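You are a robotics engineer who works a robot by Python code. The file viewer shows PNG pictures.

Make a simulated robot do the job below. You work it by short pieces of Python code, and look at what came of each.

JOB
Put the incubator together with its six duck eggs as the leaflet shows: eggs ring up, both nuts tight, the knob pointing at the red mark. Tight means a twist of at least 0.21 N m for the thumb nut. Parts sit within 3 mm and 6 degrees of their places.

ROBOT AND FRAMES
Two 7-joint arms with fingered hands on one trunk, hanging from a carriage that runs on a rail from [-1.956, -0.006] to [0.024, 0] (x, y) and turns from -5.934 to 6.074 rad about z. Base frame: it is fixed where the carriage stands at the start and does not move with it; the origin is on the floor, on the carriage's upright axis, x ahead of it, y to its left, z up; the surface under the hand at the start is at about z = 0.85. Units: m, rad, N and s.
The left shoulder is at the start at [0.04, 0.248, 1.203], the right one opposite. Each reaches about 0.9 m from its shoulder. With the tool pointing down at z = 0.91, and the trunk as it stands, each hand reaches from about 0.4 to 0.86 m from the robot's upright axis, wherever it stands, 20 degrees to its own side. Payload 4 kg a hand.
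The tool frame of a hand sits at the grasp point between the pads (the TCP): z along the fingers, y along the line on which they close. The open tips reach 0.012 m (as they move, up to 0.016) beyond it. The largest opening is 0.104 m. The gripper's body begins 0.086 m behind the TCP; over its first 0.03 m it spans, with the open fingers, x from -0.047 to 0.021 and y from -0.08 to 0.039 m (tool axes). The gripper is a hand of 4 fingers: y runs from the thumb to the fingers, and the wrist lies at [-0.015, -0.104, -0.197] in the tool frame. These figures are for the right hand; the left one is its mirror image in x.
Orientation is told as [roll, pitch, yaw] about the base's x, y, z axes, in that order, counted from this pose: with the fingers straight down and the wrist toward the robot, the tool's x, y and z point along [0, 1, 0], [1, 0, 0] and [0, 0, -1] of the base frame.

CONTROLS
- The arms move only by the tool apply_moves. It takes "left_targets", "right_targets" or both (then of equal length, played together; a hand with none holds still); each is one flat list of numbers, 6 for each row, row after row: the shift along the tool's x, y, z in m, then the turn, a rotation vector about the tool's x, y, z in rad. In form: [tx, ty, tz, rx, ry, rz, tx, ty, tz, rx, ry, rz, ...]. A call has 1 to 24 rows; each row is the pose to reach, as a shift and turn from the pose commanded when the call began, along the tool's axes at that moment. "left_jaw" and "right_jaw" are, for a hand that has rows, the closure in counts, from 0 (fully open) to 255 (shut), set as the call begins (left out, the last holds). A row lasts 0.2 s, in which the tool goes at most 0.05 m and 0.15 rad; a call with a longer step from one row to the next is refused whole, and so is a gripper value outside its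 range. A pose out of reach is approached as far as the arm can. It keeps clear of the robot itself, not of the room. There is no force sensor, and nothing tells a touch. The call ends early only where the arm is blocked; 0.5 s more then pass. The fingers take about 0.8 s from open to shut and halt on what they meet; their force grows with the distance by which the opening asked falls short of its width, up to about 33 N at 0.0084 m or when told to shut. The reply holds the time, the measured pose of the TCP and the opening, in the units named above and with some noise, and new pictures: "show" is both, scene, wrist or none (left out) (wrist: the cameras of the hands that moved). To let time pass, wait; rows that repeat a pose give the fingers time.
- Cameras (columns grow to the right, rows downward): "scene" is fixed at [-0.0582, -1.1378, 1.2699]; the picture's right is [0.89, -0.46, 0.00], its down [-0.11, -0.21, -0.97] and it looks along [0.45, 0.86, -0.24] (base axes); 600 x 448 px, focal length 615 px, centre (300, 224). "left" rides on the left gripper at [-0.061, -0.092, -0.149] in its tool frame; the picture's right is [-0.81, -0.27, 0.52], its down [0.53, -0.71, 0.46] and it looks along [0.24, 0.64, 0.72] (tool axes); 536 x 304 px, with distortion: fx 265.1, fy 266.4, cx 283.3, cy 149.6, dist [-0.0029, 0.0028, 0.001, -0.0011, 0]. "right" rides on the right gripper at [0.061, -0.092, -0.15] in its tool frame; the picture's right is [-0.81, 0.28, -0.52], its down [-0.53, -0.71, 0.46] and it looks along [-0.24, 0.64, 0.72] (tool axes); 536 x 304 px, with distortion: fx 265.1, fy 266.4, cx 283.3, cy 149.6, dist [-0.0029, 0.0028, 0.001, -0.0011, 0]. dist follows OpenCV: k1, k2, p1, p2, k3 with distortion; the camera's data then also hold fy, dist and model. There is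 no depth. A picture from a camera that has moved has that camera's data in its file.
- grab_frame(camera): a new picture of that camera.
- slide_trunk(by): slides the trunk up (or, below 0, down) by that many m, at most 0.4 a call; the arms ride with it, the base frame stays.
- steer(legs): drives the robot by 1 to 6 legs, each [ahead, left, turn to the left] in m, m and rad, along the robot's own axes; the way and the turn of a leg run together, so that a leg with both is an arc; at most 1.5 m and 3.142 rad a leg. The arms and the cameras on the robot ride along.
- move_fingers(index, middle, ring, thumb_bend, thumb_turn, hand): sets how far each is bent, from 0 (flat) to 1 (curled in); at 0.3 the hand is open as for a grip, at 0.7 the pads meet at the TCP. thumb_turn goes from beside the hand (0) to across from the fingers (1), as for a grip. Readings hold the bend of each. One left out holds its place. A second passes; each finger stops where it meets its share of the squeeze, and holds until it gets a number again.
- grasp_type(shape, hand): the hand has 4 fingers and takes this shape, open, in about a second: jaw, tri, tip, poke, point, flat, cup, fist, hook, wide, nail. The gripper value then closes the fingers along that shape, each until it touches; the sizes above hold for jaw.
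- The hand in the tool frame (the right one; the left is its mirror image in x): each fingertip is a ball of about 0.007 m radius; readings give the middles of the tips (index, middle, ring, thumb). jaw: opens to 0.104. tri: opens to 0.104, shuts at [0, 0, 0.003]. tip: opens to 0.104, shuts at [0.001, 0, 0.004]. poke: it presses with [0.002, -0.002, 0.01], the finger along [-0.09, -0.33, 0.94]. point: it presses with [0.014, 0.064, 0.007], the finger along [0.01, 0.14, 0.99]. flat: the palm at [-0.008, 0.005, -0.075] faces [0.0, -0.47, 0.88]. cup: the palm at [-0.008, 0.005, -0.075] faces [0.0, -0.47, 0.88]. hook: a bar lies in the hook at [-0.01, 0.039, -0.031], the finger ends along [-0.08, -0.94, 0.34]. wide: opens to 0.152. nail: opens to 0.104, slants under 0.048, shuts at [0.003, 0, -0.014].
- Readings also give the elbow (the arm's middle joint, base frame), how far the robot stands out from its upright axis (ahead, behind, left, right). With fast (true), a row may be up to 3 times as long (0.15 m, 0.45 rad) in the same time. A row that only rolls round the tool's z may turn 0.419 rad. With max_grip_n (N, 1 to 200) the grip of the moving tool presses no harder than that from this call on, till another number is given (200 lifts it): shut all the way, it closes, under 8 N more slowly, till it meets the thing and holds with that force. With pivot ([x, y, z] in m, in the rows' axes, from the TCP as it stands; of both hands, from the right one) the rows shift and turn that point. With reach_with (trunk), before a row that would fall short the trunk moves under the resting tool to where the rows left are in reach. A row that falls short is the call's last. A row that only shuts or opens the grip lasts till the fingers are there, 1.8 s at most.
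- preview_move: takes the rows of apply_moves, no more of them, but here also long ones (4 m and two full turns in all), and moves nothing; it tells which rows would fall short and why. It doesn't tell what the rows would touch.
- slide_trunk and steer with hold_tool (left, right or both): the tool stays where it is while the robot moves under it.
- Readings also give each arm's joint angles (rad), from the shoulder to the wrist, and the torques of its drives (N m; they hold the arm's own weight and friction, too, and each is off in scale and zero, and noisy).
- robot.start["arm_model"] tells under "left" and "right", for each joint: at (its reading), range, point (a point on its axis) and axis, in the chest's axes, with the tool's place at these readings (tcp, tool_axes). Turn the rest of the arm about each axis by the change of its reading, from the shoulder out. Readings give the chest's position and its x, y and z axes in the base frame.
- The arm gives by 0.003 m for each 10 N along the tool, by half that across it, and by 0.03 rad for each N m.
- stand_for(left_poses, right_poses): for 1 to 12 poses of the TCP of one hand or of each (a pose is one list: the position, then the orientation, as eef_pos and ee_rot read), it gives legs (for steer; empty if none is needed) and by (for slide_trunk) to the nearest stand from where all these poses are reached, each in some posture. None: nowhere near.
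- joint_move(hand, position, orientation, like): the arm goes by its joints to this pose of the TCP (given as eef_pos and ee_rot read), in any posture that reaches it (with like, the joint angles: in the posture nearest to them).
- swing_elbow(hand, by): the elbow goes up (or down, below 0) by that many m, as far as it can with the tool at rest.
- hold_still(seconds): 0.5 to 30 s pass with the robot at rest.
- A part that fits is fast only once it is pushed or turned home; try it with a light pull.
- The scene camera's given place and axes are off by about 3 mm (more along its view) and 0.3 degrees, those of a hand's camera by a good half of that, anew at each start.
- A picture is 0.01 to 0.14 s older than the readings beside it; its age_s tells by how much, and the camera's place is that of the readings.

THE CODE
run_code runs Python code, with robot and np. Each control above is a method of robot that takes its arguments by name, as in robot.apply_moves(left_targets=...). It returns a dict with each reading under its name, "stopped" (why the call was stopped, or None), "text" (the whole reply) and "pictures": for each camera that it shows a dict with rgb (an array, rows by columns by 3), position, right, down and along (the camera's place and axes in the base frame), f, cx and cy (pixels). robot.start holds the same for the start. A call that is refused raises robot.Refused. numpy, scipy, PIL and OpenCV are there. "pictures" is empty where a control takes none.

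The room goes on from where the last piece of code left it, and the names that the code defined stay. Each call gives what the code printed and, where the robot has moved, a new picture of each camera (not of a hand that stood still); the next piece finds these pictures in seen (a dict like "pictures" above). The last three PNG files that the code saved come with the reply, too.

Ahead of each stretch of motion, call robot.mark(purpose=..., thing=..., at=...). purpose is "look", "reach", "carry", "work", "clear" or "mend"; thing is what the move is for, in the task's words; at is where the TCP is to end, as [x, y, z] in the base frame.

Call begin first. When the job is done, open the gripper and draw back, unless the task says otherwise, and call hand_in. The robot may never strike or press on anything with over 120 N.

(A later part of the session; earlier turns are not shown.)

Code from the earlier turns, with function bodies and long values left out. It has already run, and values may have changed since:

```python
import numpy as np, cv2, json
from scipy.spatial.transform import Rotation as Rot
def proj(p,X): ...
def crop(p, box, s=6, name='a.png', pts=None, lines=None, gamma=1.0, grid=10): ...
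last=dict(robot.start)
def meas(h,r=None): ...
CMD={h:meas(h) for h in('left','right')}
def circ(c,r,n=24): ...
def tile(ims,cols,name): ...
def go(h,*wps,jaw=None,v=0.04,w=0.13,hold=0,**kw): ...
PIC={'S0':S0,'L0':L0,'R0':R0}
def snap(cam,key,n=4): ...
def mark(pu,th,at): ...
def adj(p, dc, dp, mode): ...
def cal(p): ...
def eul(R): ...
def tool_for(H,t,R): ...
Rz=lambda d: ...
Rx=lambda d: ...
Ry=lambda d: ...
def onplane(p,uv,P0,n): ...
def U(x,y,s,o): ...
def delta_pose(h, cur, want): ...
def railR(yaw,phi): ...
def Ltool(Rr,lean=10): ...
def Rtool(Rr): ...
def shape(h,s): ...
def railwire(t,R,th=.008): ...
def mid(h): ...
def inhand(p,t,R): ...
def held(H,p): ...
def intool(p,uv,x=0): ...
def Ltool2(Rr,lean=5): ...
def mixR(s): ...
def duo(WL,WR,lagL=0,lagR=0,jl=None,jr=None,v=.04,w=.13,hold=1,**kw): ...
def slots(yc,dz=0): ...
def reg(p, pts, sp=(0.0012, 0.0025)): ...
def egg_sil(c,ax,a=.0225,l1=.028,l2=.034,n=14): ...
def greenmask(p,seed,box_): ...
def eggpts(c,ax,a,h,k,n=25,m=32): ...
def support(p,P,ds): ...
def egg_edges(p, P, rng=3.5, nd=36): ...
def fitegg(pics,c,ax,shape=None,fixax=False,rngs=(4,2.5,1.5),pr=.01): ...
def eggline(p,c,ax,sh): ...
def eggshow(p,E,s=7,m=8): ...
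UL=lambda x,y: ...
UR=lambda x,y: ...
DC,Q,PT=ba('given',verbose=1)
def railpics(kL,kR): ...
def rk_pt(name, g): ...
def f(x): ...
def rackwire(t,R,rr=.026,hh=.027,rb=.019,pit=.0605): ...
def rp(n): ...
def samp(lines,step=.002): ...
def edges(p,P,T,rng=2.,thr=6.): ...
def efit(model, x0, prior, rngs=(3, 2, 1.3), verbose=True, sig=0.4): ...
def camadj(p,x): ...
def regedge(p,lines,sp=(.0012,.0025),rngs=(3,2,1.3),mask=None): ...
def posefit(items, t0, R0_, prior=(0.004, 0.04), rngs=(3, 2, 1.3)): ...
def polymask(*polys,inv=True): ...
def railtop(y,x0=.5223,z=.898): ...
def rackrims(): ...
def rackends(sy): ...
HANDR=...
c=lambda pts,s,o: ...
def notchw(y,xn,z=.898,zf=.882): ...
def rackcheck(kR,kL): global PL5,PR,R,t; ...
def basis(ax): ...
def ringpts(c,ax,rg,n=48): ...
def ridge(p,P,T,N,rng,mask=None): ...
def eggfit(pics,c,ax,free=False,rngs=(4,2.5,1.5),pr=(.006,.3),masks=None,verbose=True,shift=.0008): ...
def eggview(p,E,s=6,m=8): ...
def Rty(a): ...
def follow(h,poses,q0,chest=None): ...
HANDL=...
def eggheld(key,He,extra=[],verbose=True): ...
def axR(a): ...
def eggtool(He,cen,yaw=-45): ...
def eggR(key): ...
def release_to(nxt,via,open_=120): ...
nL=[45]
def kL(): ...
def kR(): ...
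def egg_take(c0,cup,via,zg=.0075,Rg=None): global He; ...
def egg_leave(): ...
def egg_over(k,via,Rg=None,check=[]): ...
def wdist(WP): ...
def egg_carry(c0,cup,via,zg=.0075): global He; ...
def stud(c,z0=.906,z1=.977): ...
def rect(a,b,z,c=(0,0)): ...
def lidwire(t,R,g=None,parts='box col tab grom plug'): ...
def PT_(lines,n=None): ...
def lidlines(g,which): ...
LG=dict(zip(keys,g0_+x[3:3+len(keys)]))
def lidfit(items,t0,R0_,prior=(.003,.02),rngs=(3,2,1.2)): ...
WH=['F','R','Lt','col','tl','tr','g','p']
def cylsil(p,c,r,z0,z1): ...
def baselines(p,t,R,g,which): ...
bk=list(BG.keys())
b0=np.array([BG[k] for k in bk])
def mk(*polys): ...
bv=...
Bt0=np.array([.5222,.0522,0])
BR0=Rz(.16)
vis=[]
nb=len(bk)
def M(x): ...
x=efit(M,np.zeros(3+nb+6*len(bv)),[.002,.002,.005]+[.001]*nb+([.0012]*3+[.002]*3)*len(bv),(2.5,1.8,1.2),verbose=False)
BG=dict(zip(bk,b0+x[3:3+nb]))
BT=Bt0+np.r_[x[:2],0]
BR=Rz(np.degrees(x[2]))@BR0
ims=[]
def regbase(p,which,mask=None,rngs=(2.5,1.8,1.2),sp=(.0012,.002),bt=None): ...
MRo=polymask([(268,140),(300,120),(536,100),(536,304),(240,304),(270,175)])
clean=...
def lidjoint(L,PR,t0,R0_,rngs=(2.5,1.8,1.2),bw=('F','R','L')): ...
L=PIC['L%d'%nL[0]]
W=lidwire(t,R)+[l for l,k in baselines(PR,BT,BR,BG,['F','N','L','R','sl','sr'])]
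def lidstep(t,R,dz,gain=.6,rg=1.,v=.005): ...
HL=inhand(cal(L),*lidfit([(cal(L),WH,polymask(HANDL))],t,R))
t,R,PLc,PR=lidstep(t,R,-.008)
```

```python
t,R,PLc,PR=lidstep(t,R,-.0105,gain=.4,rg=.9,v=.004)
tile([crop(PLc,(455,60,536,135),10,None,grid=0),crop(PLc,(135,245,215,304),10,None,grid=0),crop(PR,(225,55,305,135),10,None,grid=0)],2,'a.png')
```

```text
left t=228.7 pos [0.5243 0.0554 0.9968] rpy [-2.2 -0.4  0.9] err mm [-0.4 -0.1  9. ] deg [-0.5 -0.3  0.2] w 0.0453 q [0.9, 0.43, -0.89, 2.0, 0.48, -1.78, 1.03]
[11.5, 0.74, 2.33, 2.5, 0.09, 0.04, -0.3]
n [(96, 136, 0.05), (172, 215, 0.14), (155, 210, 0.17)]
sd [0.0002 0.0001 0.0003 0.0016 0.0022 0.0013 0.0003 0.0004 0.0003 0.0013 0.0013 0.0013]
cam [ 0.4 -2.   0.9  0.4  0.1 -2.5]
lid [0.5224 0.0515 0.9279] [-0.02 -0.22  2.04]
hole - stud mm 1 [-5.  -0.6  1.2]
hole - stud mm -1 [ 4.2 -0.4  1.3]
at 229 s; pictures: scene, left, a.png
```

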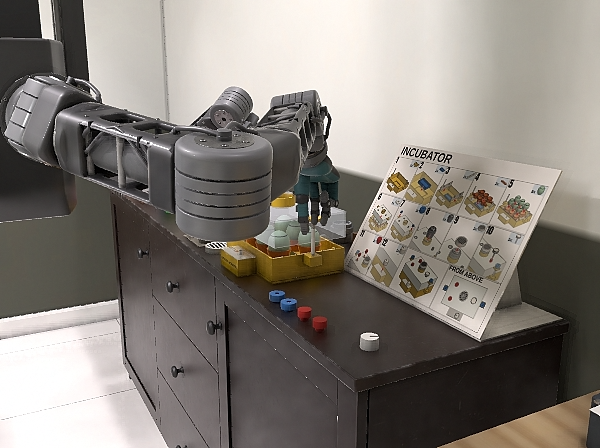

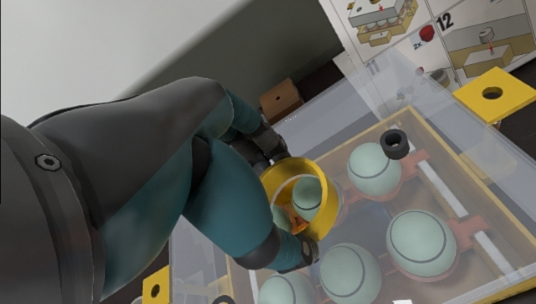

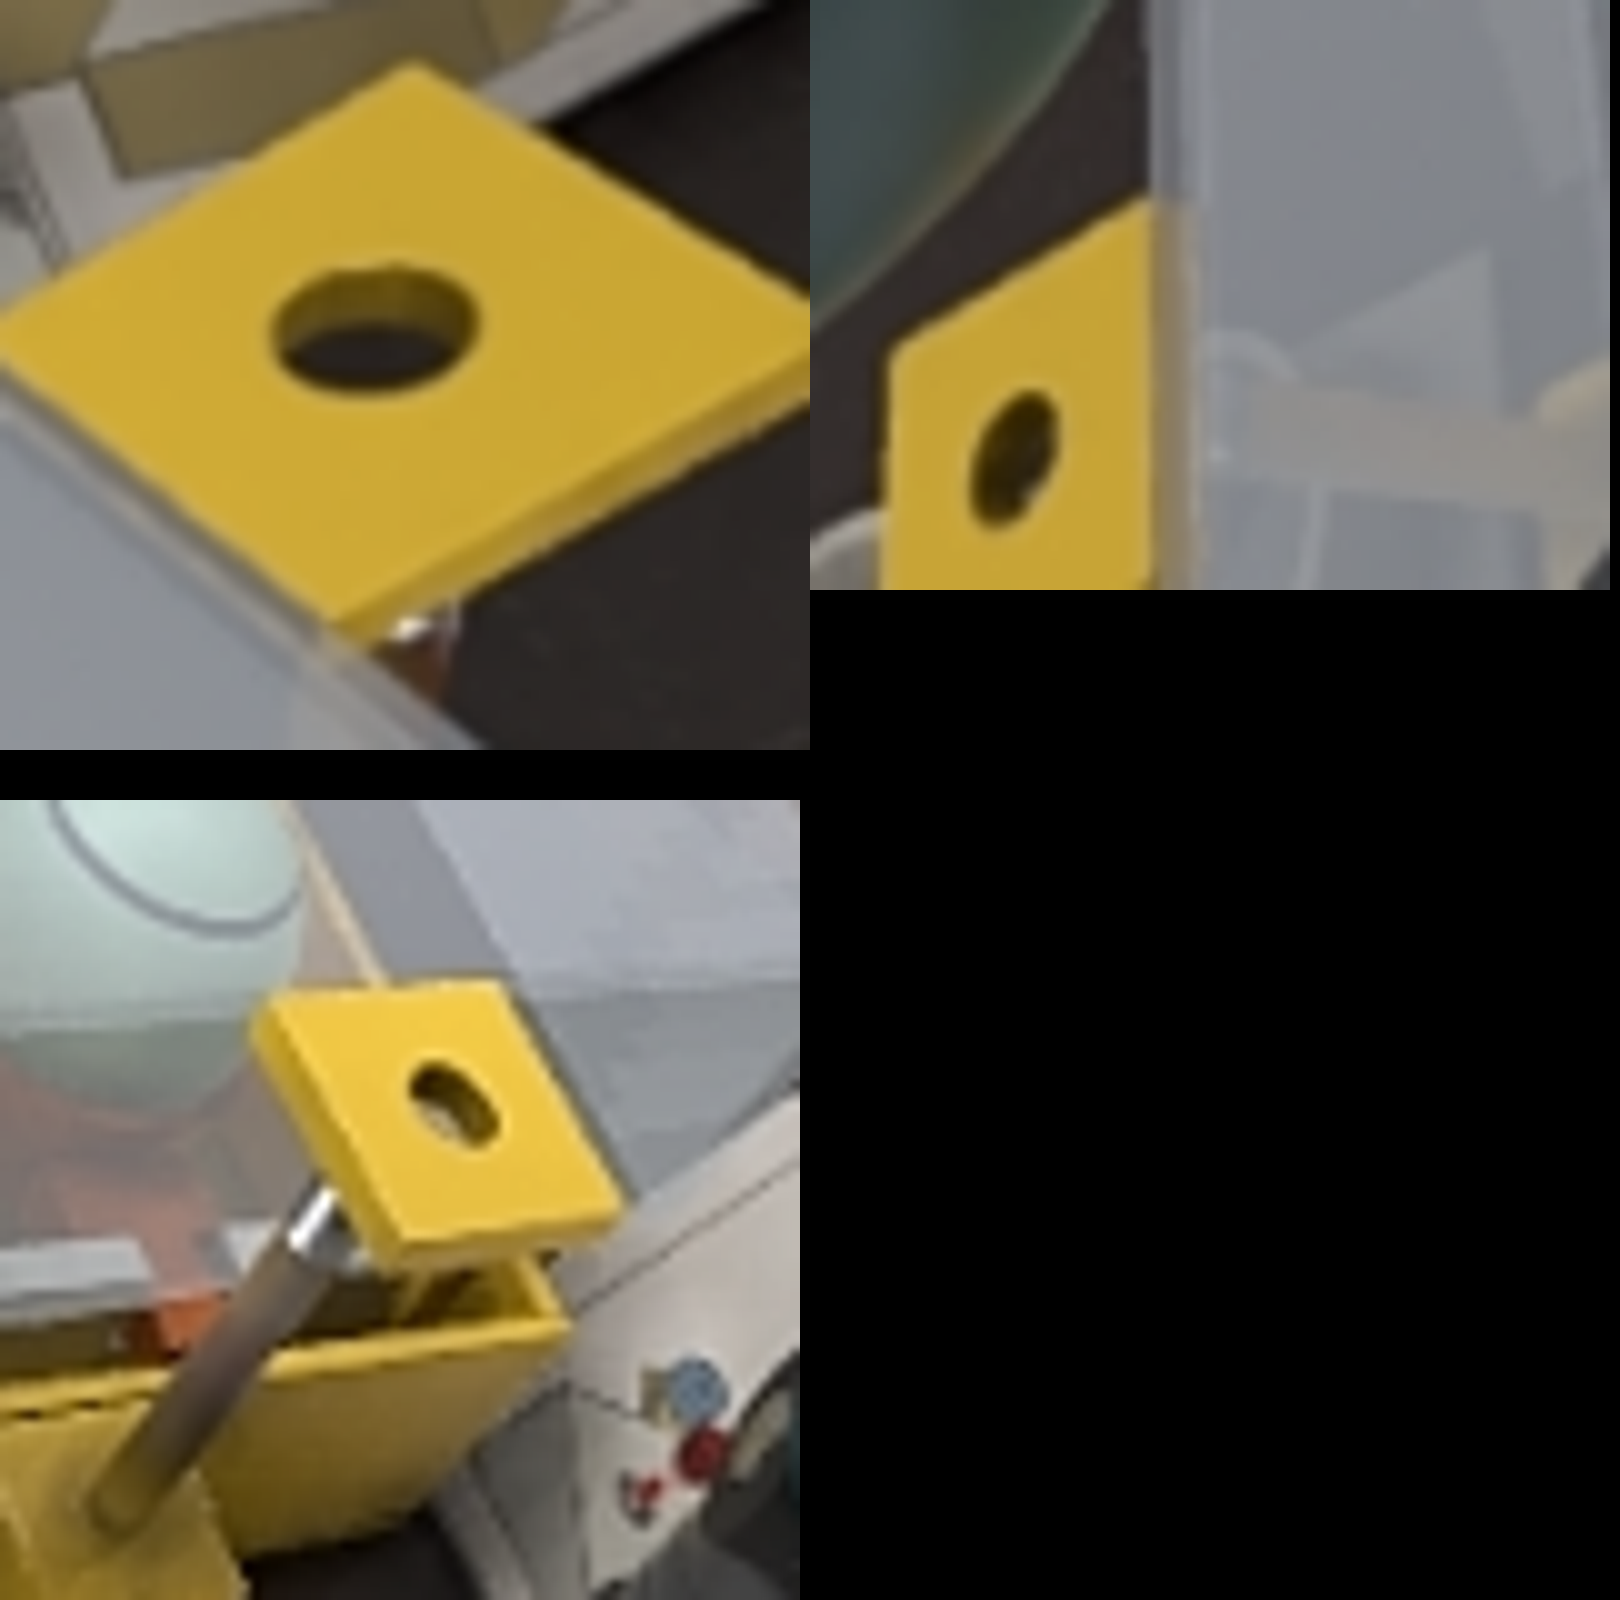

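```python
mark('mend','lid',CMD['left'][0]+np.array([0,0,.0095]))
p0,RT=CMD['left']
r=go('left',(p0+np.array([0,0,.0095]),RT),v=.006,hold=2); print(r['left_joint torques'],r['left_fingertips'])
L=snap('left',kL(),4); PR=eggR(kR())
t,R,PLc=lidjoint(L,PR,t+np.array([0,0,.001]),R,rngs=(4,3,2,1.2))
tile([crop(PLc,(455,60,536,135),10,None,grid=0),crop(PLc,(135,245,215,304),10,None,grid=0),crop(PR,(225,55,305,135),10,None,grid=0)],2,'a.png')
```

```text
left t=229.8 pos [0.5244 0.0554 0.9975] rpy [-1.9  0.1  0.9] err mm [-0.3 -0.1  0.2] deg [-0.2  0.2  0.2] w 0.0435 q [0.9, 0.42, -0.89, 2.0, 0.49, -1.79, 1.03]
[17.94, 0.05, 7.37, 6.66, -0.6, 0.75, -0.16] [[-0.009, 0.029, 0.0034], [0.0082, 0.0284, 0.0037], [0.0247, -0.0037, -0.067], [0.0019, -0.0363, 0.0021]]
n [(97, 136, 0.09), (99, 218, 0.37), (132, 210, 0.4)]
sd [0.0003 0.0002 0.0003 0.0019 0.0033 0.0022 0.0004 0.0004 0.0004 0.0014 0.0014 0.0014]
cam [-0.3 -0.4  0.   0.6  0.5  0.6]
lid [0.5195 0.0528 0.9288] [-0.41  1.39  1.03]
hole - stud mm 1 [-4.1  1.1  1. ]
hole - stud mm -1 [0.2 1.1 3.1]
at 230 s; pictures: scene, a.png
```

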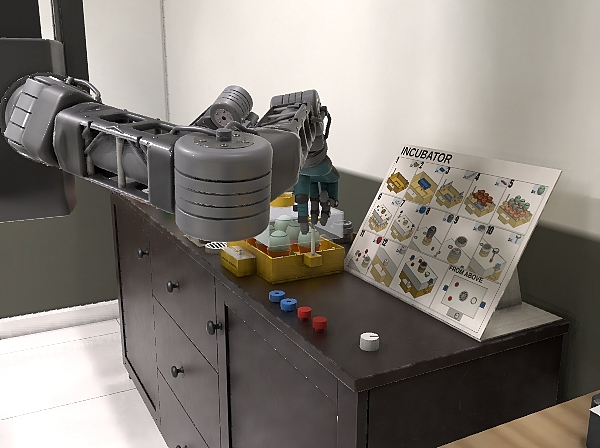

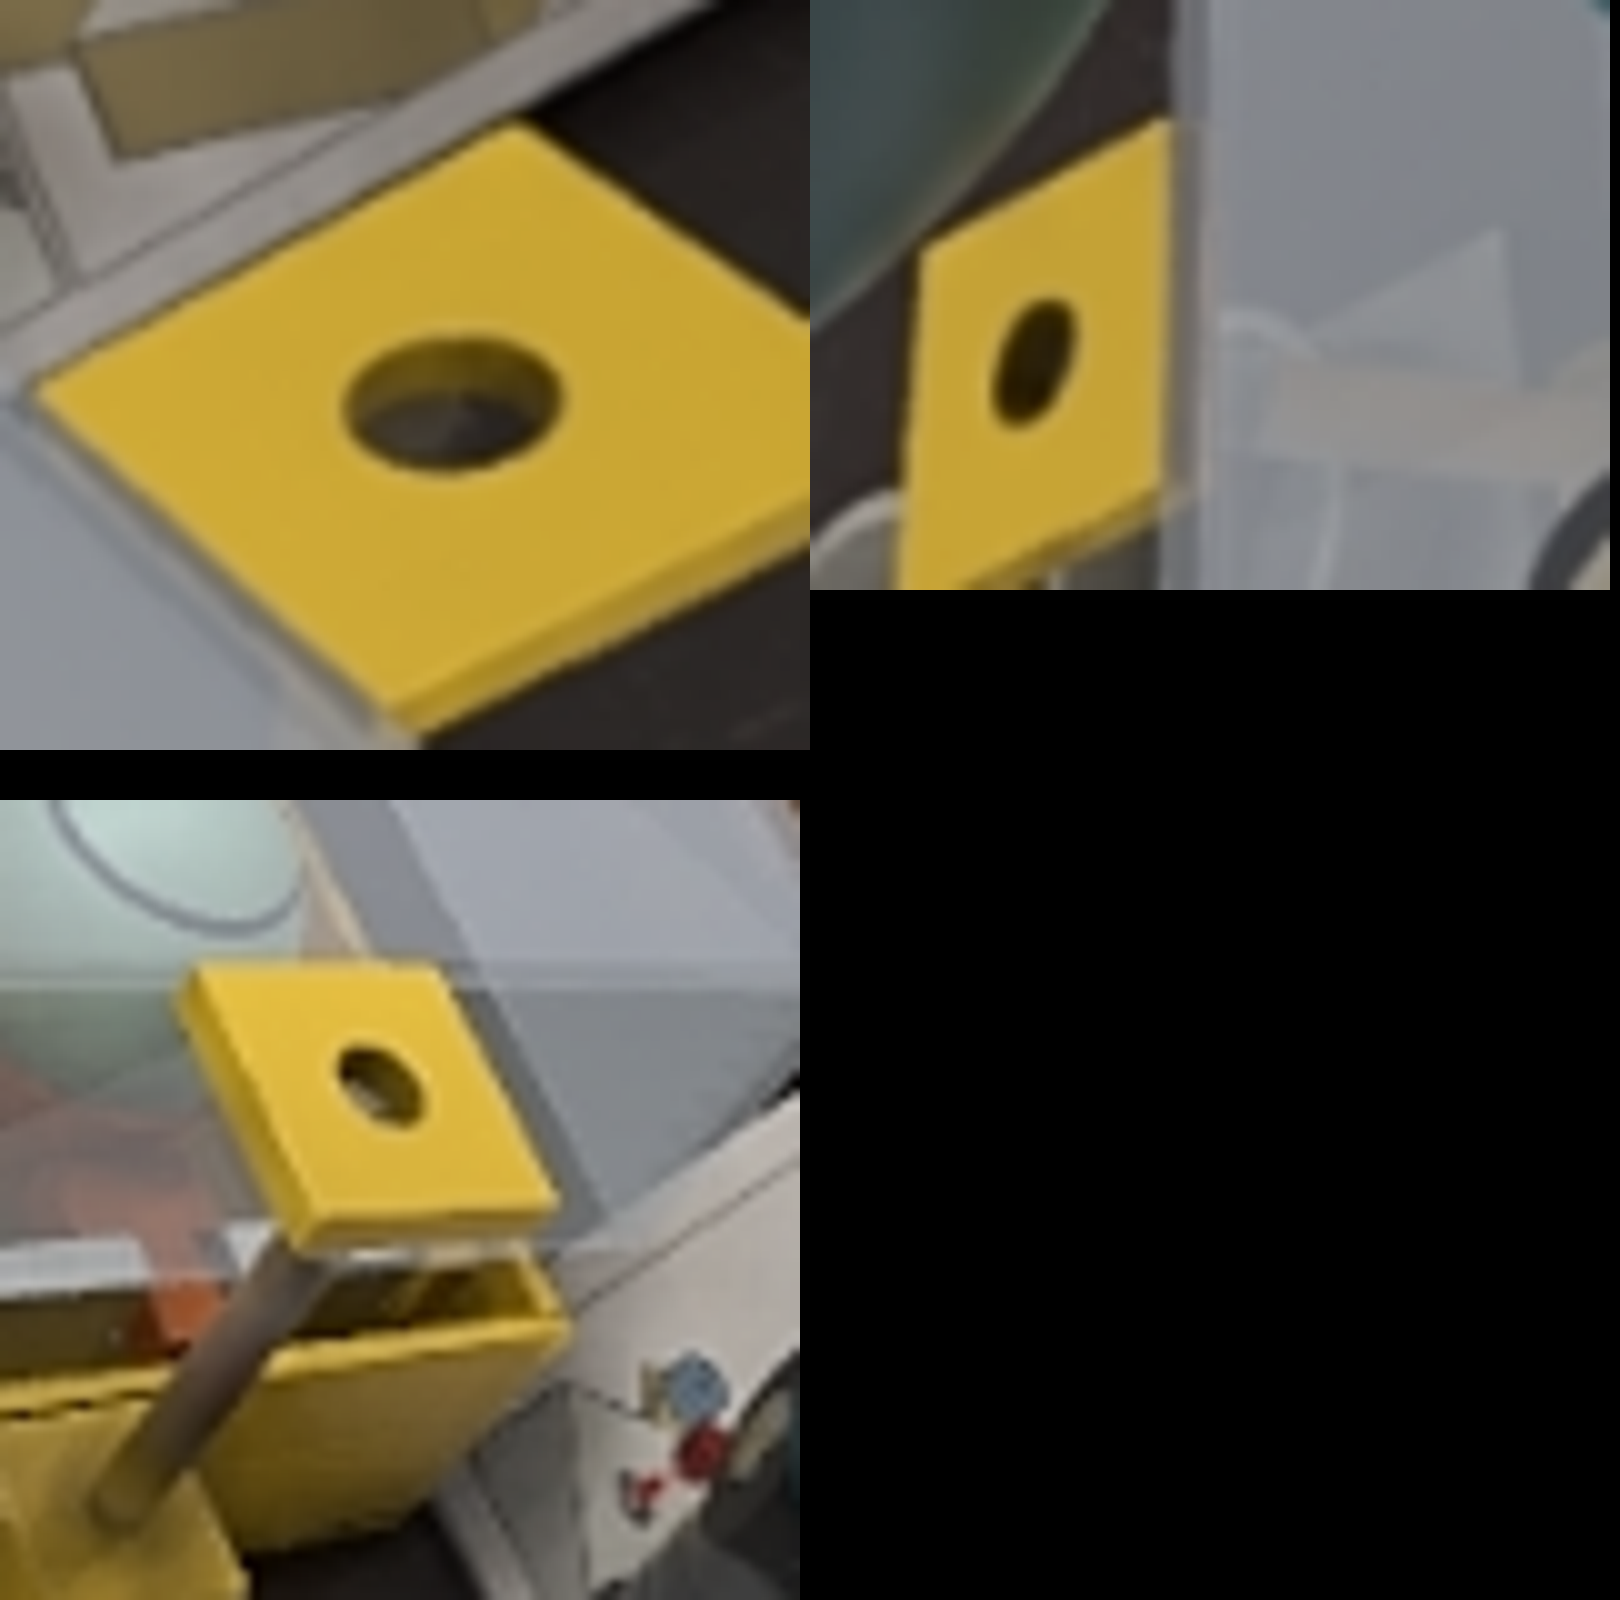

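```python
import io, contextlib
def lidbest(L,PR,t0,R0_,yaws=(-2,-1,0,1,2)):
    best=None; P0=cal(L)
    Pl,Tl=PT_(lidlines(LG,WH))
    for y in yaws:
        with contextlib.redirect_stdout(io.StringIO()):
            t,R=lidfit([(P0,WH,polymask(HANDL))],t0,Rz(y)@R0_,rngs=(4,2.5,1.5))
        Pw=t+Pl@R.T; k=polymask(HANDL)(proj(P0,Pw)); e=edges(P0,Pw[k],(Tl@R.T)[k],1.5); d=np.abs(((proj(P0,Pw[k])-e[0])*e[1]).sum(1)); sc=((d<.4)&e[2]).sum()
        if best is None or sc>best[0]: best=(sc,t,R)
    print('score',best[0]); return lidjoint(L,PR,best[1],best[2])
t,R,PLc=lidbest(L,PR,np.array([.5224,.052,.929]),BR)
W=lidwire(t,R)+[l for l,k in baselines(PLc,BT,BR,BG,['F','N','L','R','sl','sr'])]
crop(PLc,(130,40,536,304),4.5,'a.png',grid=0,lines=W)
```

```text
score 146
n [(97, 136, 0.08), (170, 214, 0.15), (156, 210, 0.13)]
sd [0.0002 0.0001 0.0003 0.0016 0.0023 0.0014 0.0003 0.0004 0.0003 0.0013 0.0013 0.0013]
cam [-0.2 -0.4  0.3  0.2  0.2 -0.7]
lid [0.5209 0.0529 0.9282] [-0.42  0.51 -1.15]
hole - stud mm 1 [1.9 1.2 0.5]
hole - stud mm -1 [-4.5  1.2  2.5]
at 230 s; pictures: a.png
```

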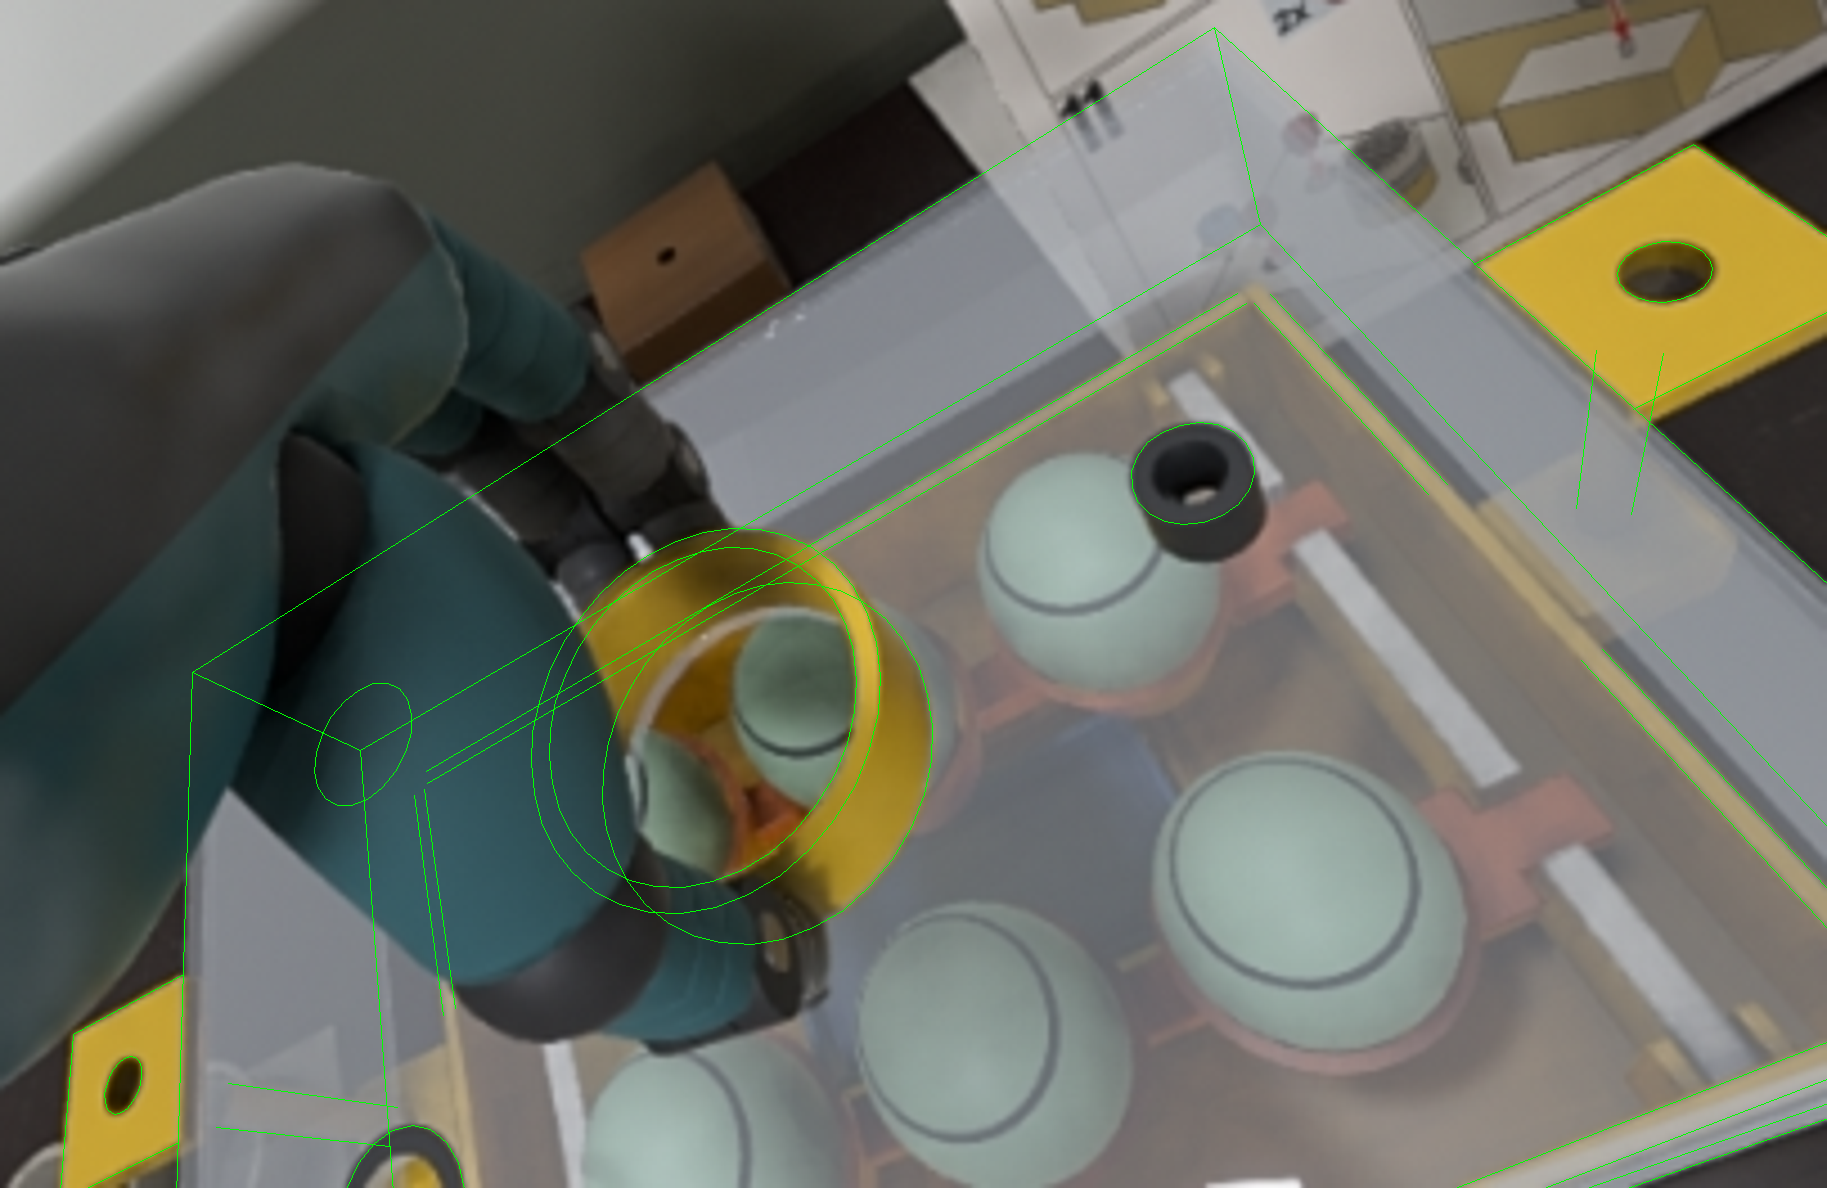

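```python
HOLE=lambda sy:np.array([0,sy*.140,LG['H']-.005]); STUD=lambda sy:BT+BR@np.array([0,sy*.140,.9782])
def lidlook():
    global t,R,PLc,PR,L
    L=snap('left',kL(),4); PR=eggR(kR())
    t0,R0_=held(HL,cal(L)); t,R,PLc=lidbest(L,PR,t0,R0_,yaws=(-1.5,0,1.5))
    print('tips',last['left_fingertips'],last['left_joint torques'])
    tile([crop(PLc,(455,60,536,135),10,None,grid=0),crop(PLc,(135,245,215,304),10,None,grid=0),crop(PR,(225,55,305,135),10,None,grid=0)],2,'a.png')
HL=inhand(PLc,t,R)
Rw=Rx(1.2)@BR; tw=STUD(-1)+np.array([0,0,.002])-Rw@HOLE(-1)
p1,R1=delta_pose('left',(t,R),(tw,Rw)); print(p1-CMD['left'][0])
mark('carry','lid',[0.5235,0.054,0.975])
r=go('left',(p1,R1),v=.003,w=.01,hold=3)
lidlook()
```

```text
[ 0.001  -0.0017  0.0047]
left t=231.5 pos [0.5247 0.0537 1.0012] rpy [-0.5 -0.9  1.9] err mm [-1.  -0.1 -0.8] deg [-0.3 -0.2 -0.1] w 0.0436 q [0.92, 0.4, -0.91, 2.0, 0.46, -1.82, 1.04]
score 154
n [(87, 129, 0.11), (170, 216, 0.14), (150, 210, 0.14)]
sd [0.0002 0.0001 0.0003 0.0018 0.0022 0.0013 0.0003 0.0004 0.0004 0.0013 0.0014 0.0013]
cam [ 0.  -0.9  0.3 -0.8  1.4 -1.1]
lid [0.5237 0.0514 0.933 ] [ 0.91 -0.43  1.8 ]
hole - stud mm 1 [-3.3 -1.5  8.5]
hole - stud mm -1 [ 4.8 -1.4  4.1]
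tips [[-0.009, 0.029, 0.0034], [0.0082, 0.0284, 0.0037], [0.0247, -0.0037, -0.067], [0.0001, -0.0366, 0.0033]] [18.19, -0.37, 7.37, 6.71, -0.62, 0.65, -0.09]
at 232 s; pictures: scene, left, a.png
```

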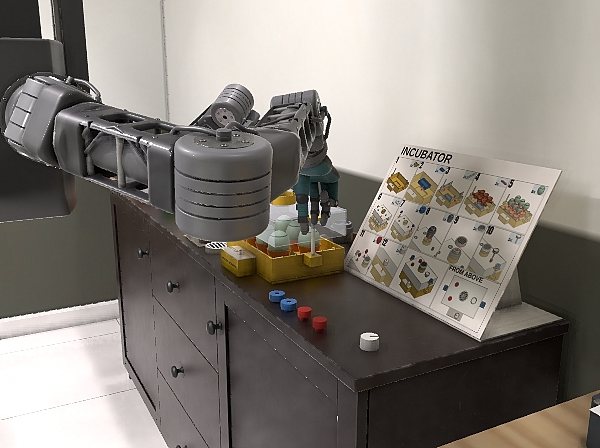

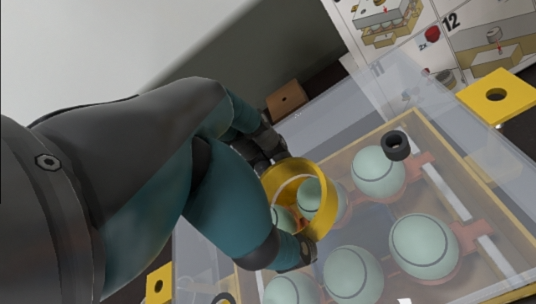

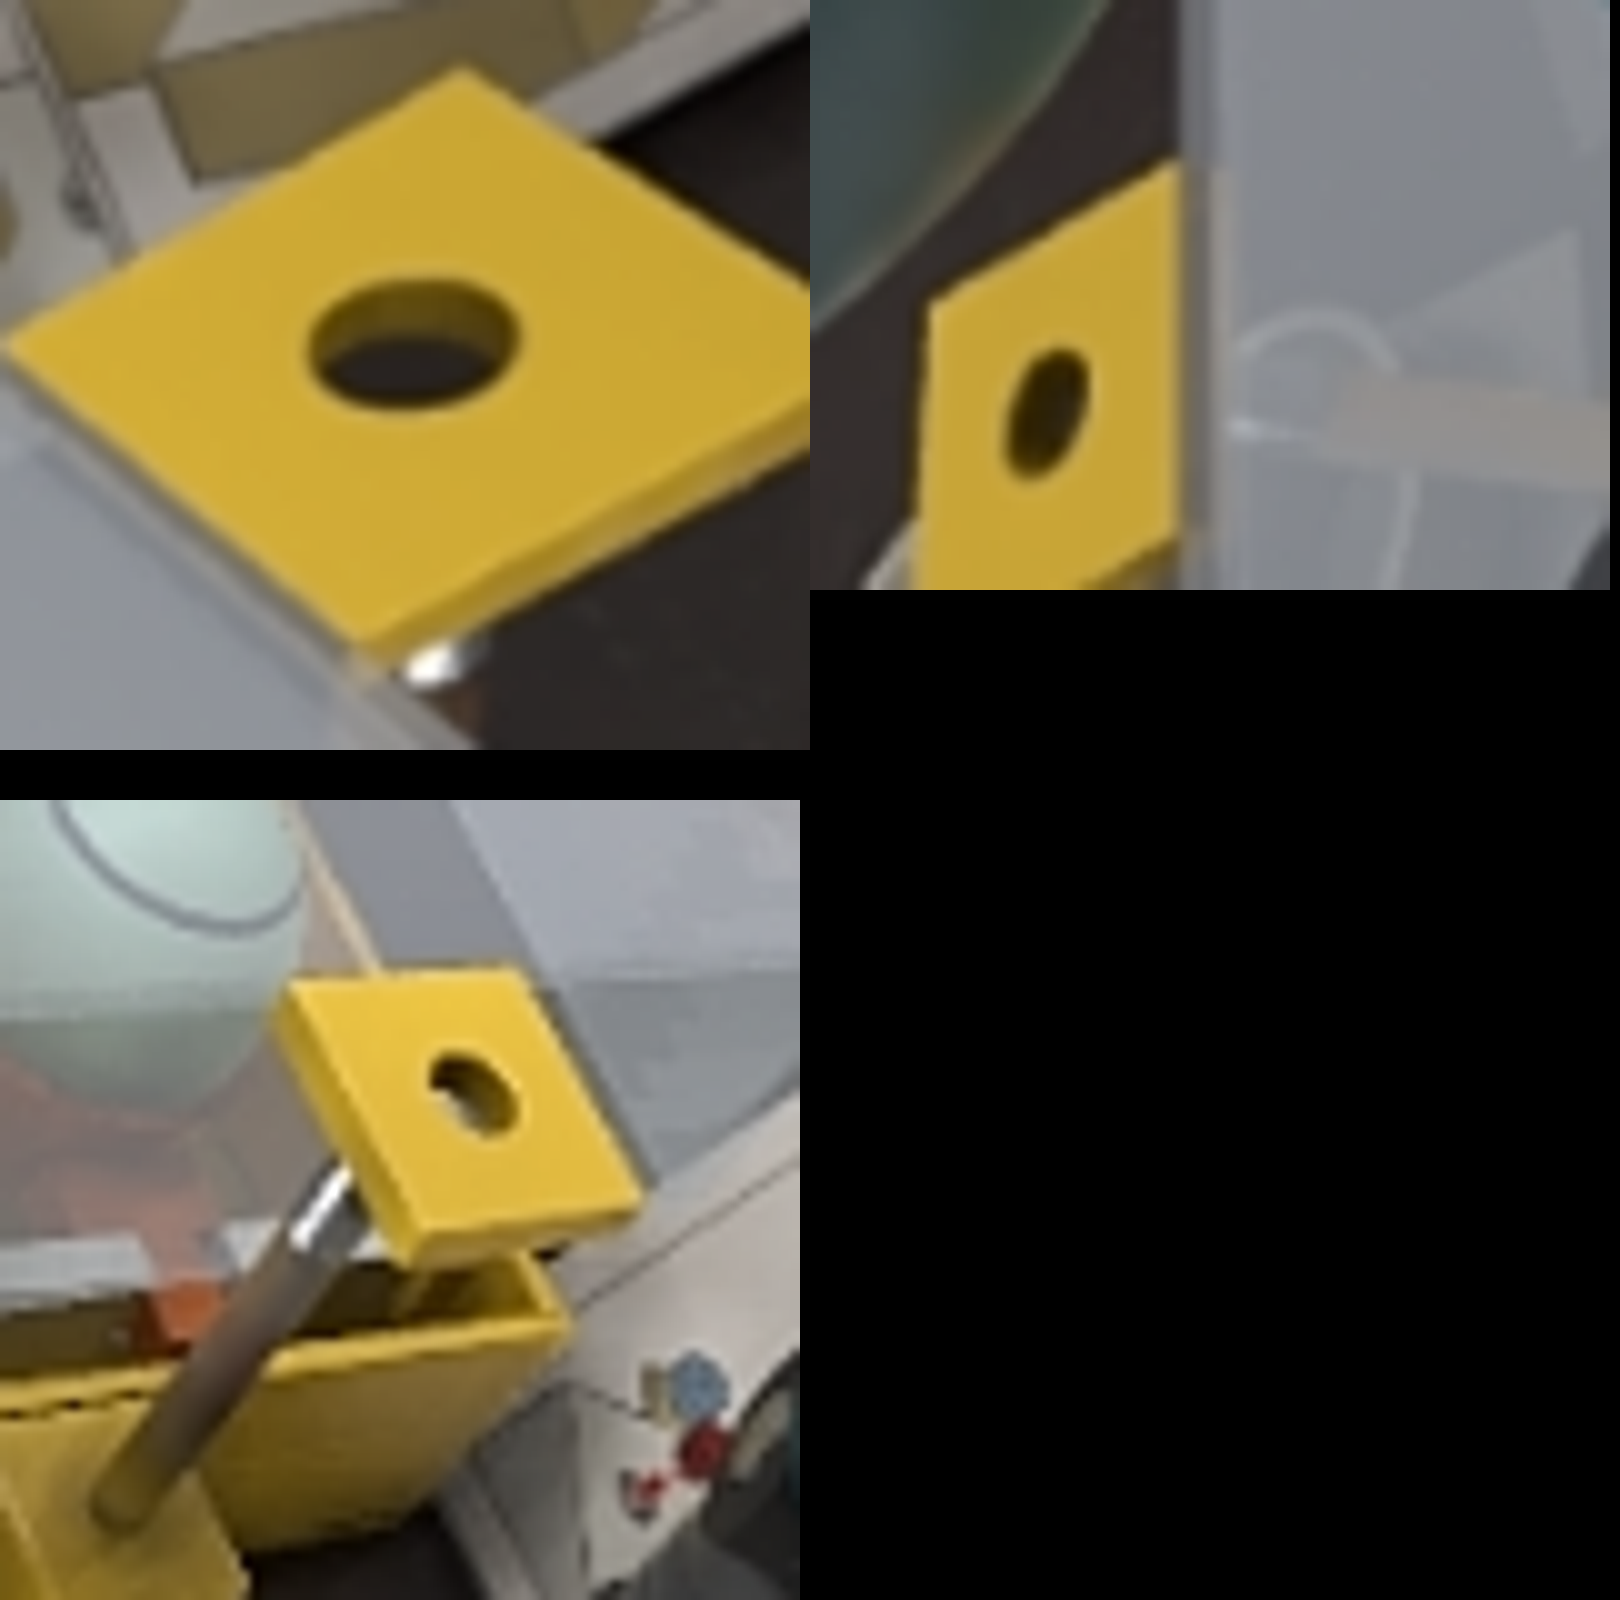

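```python
def lidto(Rw,hz,g=.8,v=.003,sy=-1):
    global HL
    HL=inhand(PLc,t,R)
    tw=STUD(sy)+np.array([0,0,hz])-Rw@HOLE(sy)
    dR=Rot.from_rotvec(Rot.from_matrix(Rw@R.T).as_rotvec()*np.array([.8,.6,1.])).as_matrix()
    hp=t+R@HOLE(0); hw=tw+Rw@HOLE(0); hw=hp+(hw-hp)*np.array([g,g,1])
    p1,R1=delta_pose('left',(t,R),(hw-dR@R@HOLE(0),dR@R)); print('step mm',((p1-CMD['left'][0])*1000).round(1),'deg',np.degrees(Rot.from_matrix(dR).as_rotvec()).round(2))
    r=go('left',(p1,R1),v=v,w=.008,hold=3)
    lidlook()
lidto(Rx(1.0)@BR,.002)
```

```text
step mm [-0.4  1.1 -0.7] deg [ 0.06  0.26 -1.63]
left t=233.2 pos [0.525  0.0559 1.0013] rpy [-0.1 -0.5  0.6] err mm [-0.3  1.  -0.1] deg [-0.  -0.   0.2] w 0.0436 q [0.93, 0.42, -0.92, 1.99, 0.48, -1.81, 1.02]
score 153
n [(89, 132, 0.12), (171, 216, 0.13), (154, 210, 0.09)]
sd [0.0002 0.0001 0.0003 0.0017 0.0022 0.0014 0.0003 0.0004 0.0004 0.0013 0.0014 0.0013]
cam [-1.  -1.3 -0.7 -1.3  0.9 -1.3]
lid [0.5235 0.0536 0.9322] [ 1.18 -0.03  0.57]
hole - stud mm 1 [-0.1  0.5  8.3]
hole - stud mm -1 [1.8 0.6 2.6]
tips [[-0.009, 0.029, 0.0034], [0.0082, 0.0284, 0.0037], [0.0247, -0.0037, -0.067], [0.0001, -0.0366, 0.0033]] [18.22, -0.84, 7.4, 6.2, -0.73, 0.71, -0.12]
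at 233 s; pictures: scene, a.png
```

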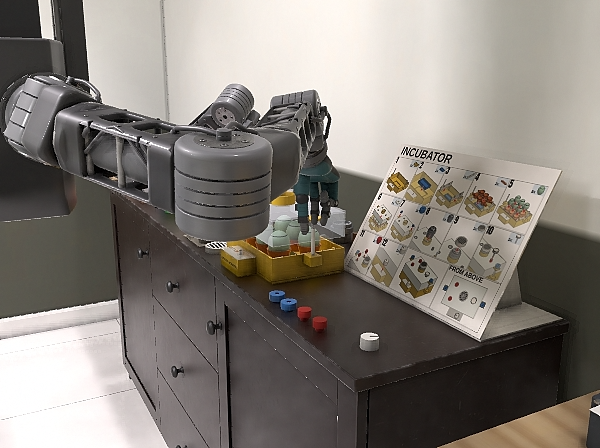

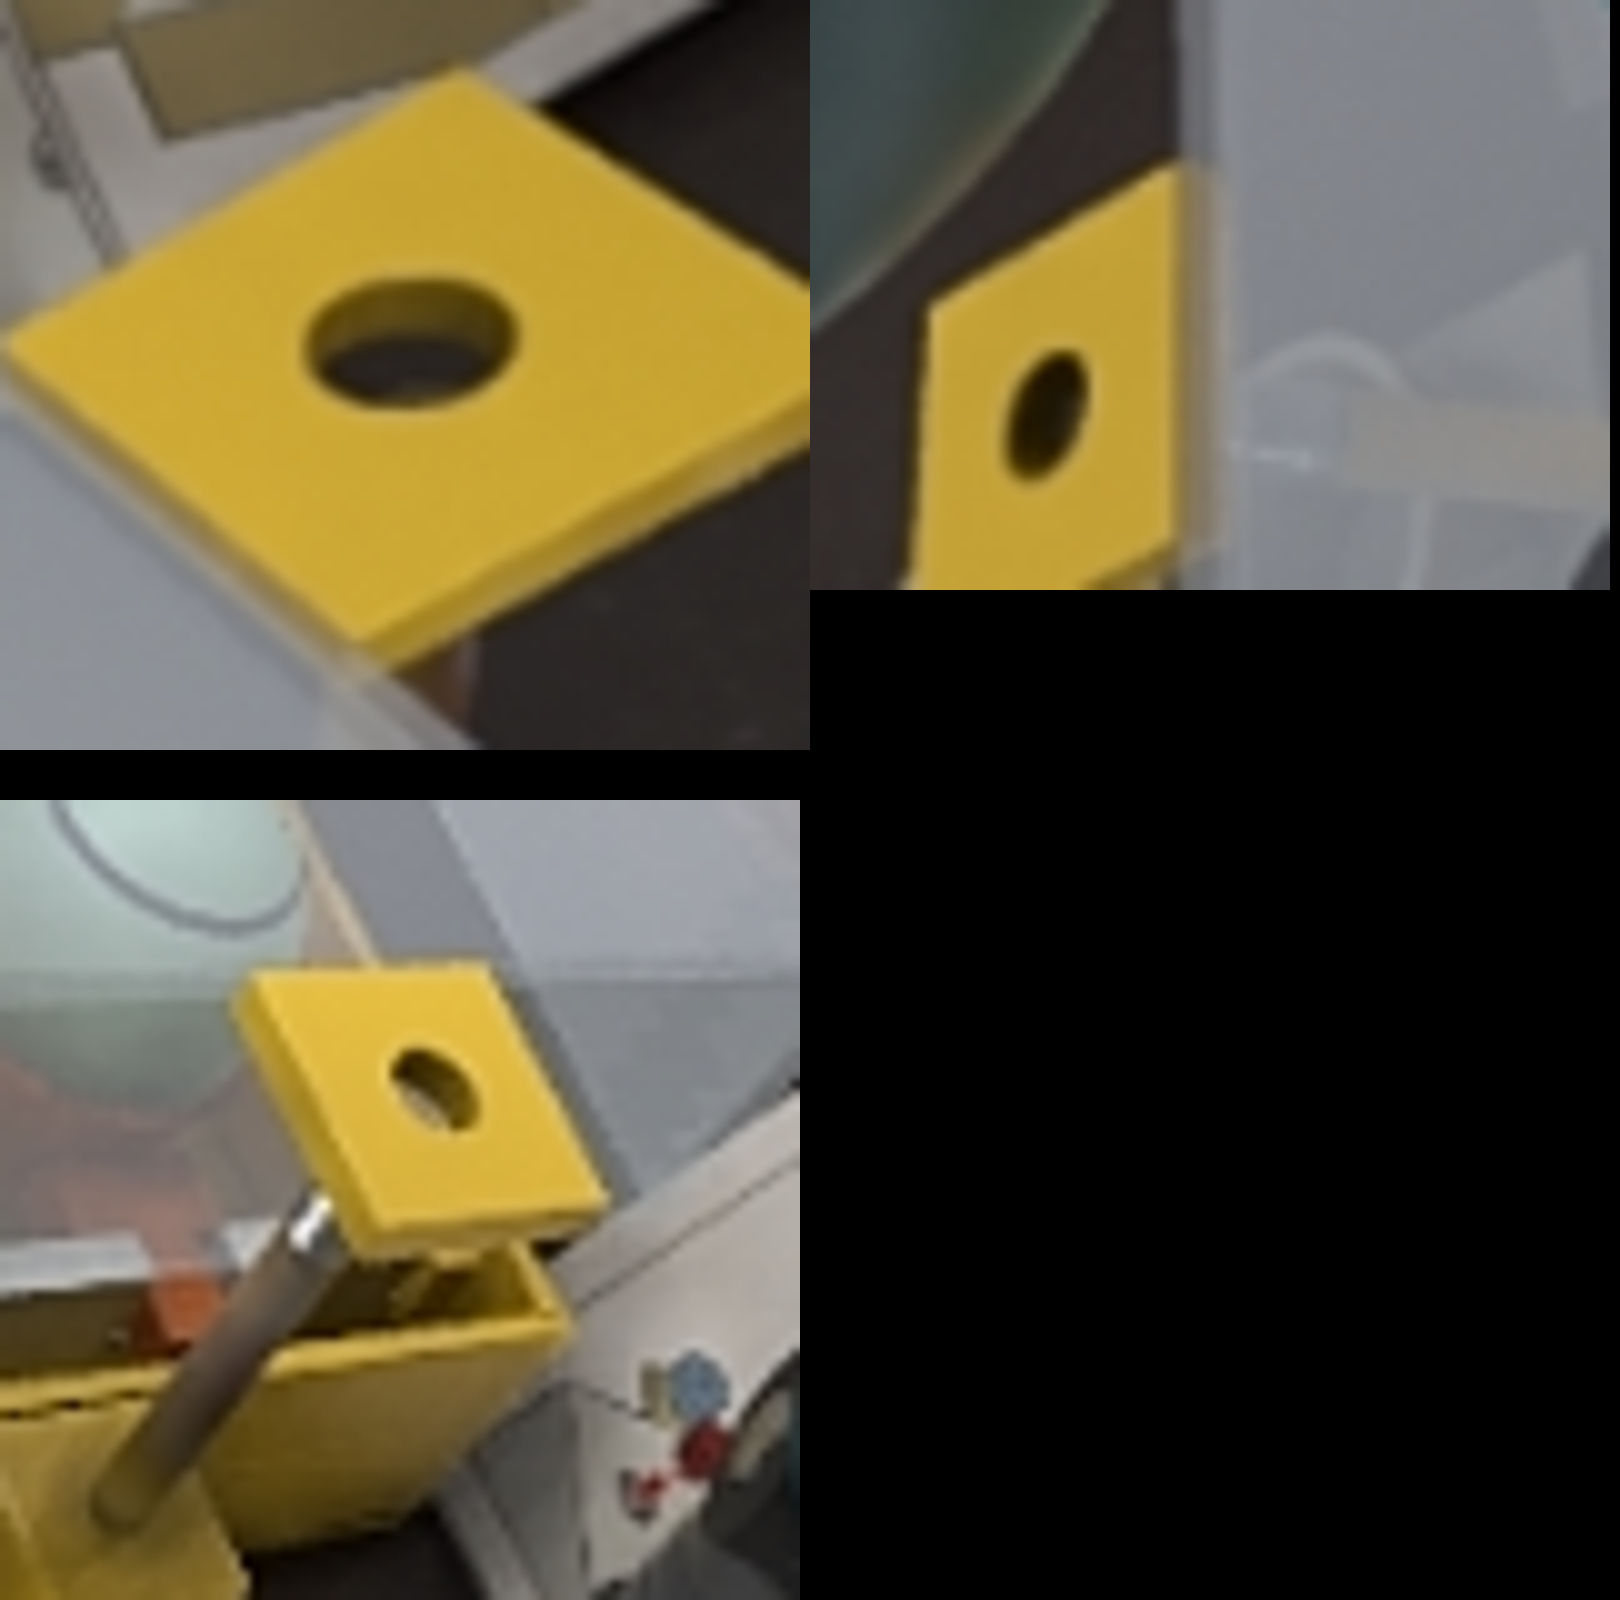

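```python
lidto(Rx(1.1)@BR,.0012,g=.9)
```

```text
step mm [-0.7 -0.5 -0.4] deg [-0.06  0.02 -0.4 ]
left t=234.1 pos [0.5237 0.0523 1.0018] rpy [-0.2 -0.4  0.1] err mm [-0.8 -2.1  0.8] deg [-0.1 -0.   0.1] w 0.0436 q [0.93, 0.42, -0.92, 2.0, 0.49, -1.8, 1.02]
score 153
n [(91, 132, 0.13), (172, 216, 0.12), (152, 210, 0.11)]
sd [0.0002 0.0001 0.0003 0.0017 0.0022 0.0014 0.0003 0.0004 0.0003 0.0013 0.0014 0.0013]
cam [-0.4 -0.9 -0.5 -1.7  2.2 -0.6]
lid [0.5223 0.0527 0.9323] [ 1.25 -0.07  0.14]
hole - stud mm 1 [-0.3 -0.5  8.6]
hole - stud mm -1 [-0.4 -0.4  2.5]
tips [[-0.009, 0.029, 0.0034], [0.0082, 0.0284, 0.0037], [0.0247, -0.0037, -0.067], [0.0001, -0.0366, 0.0033]] [18.04, -0.7, 6.94, 6.79, -0.7, 0.7, -0.08]
at 234 s; pictures: scene, a.png
```

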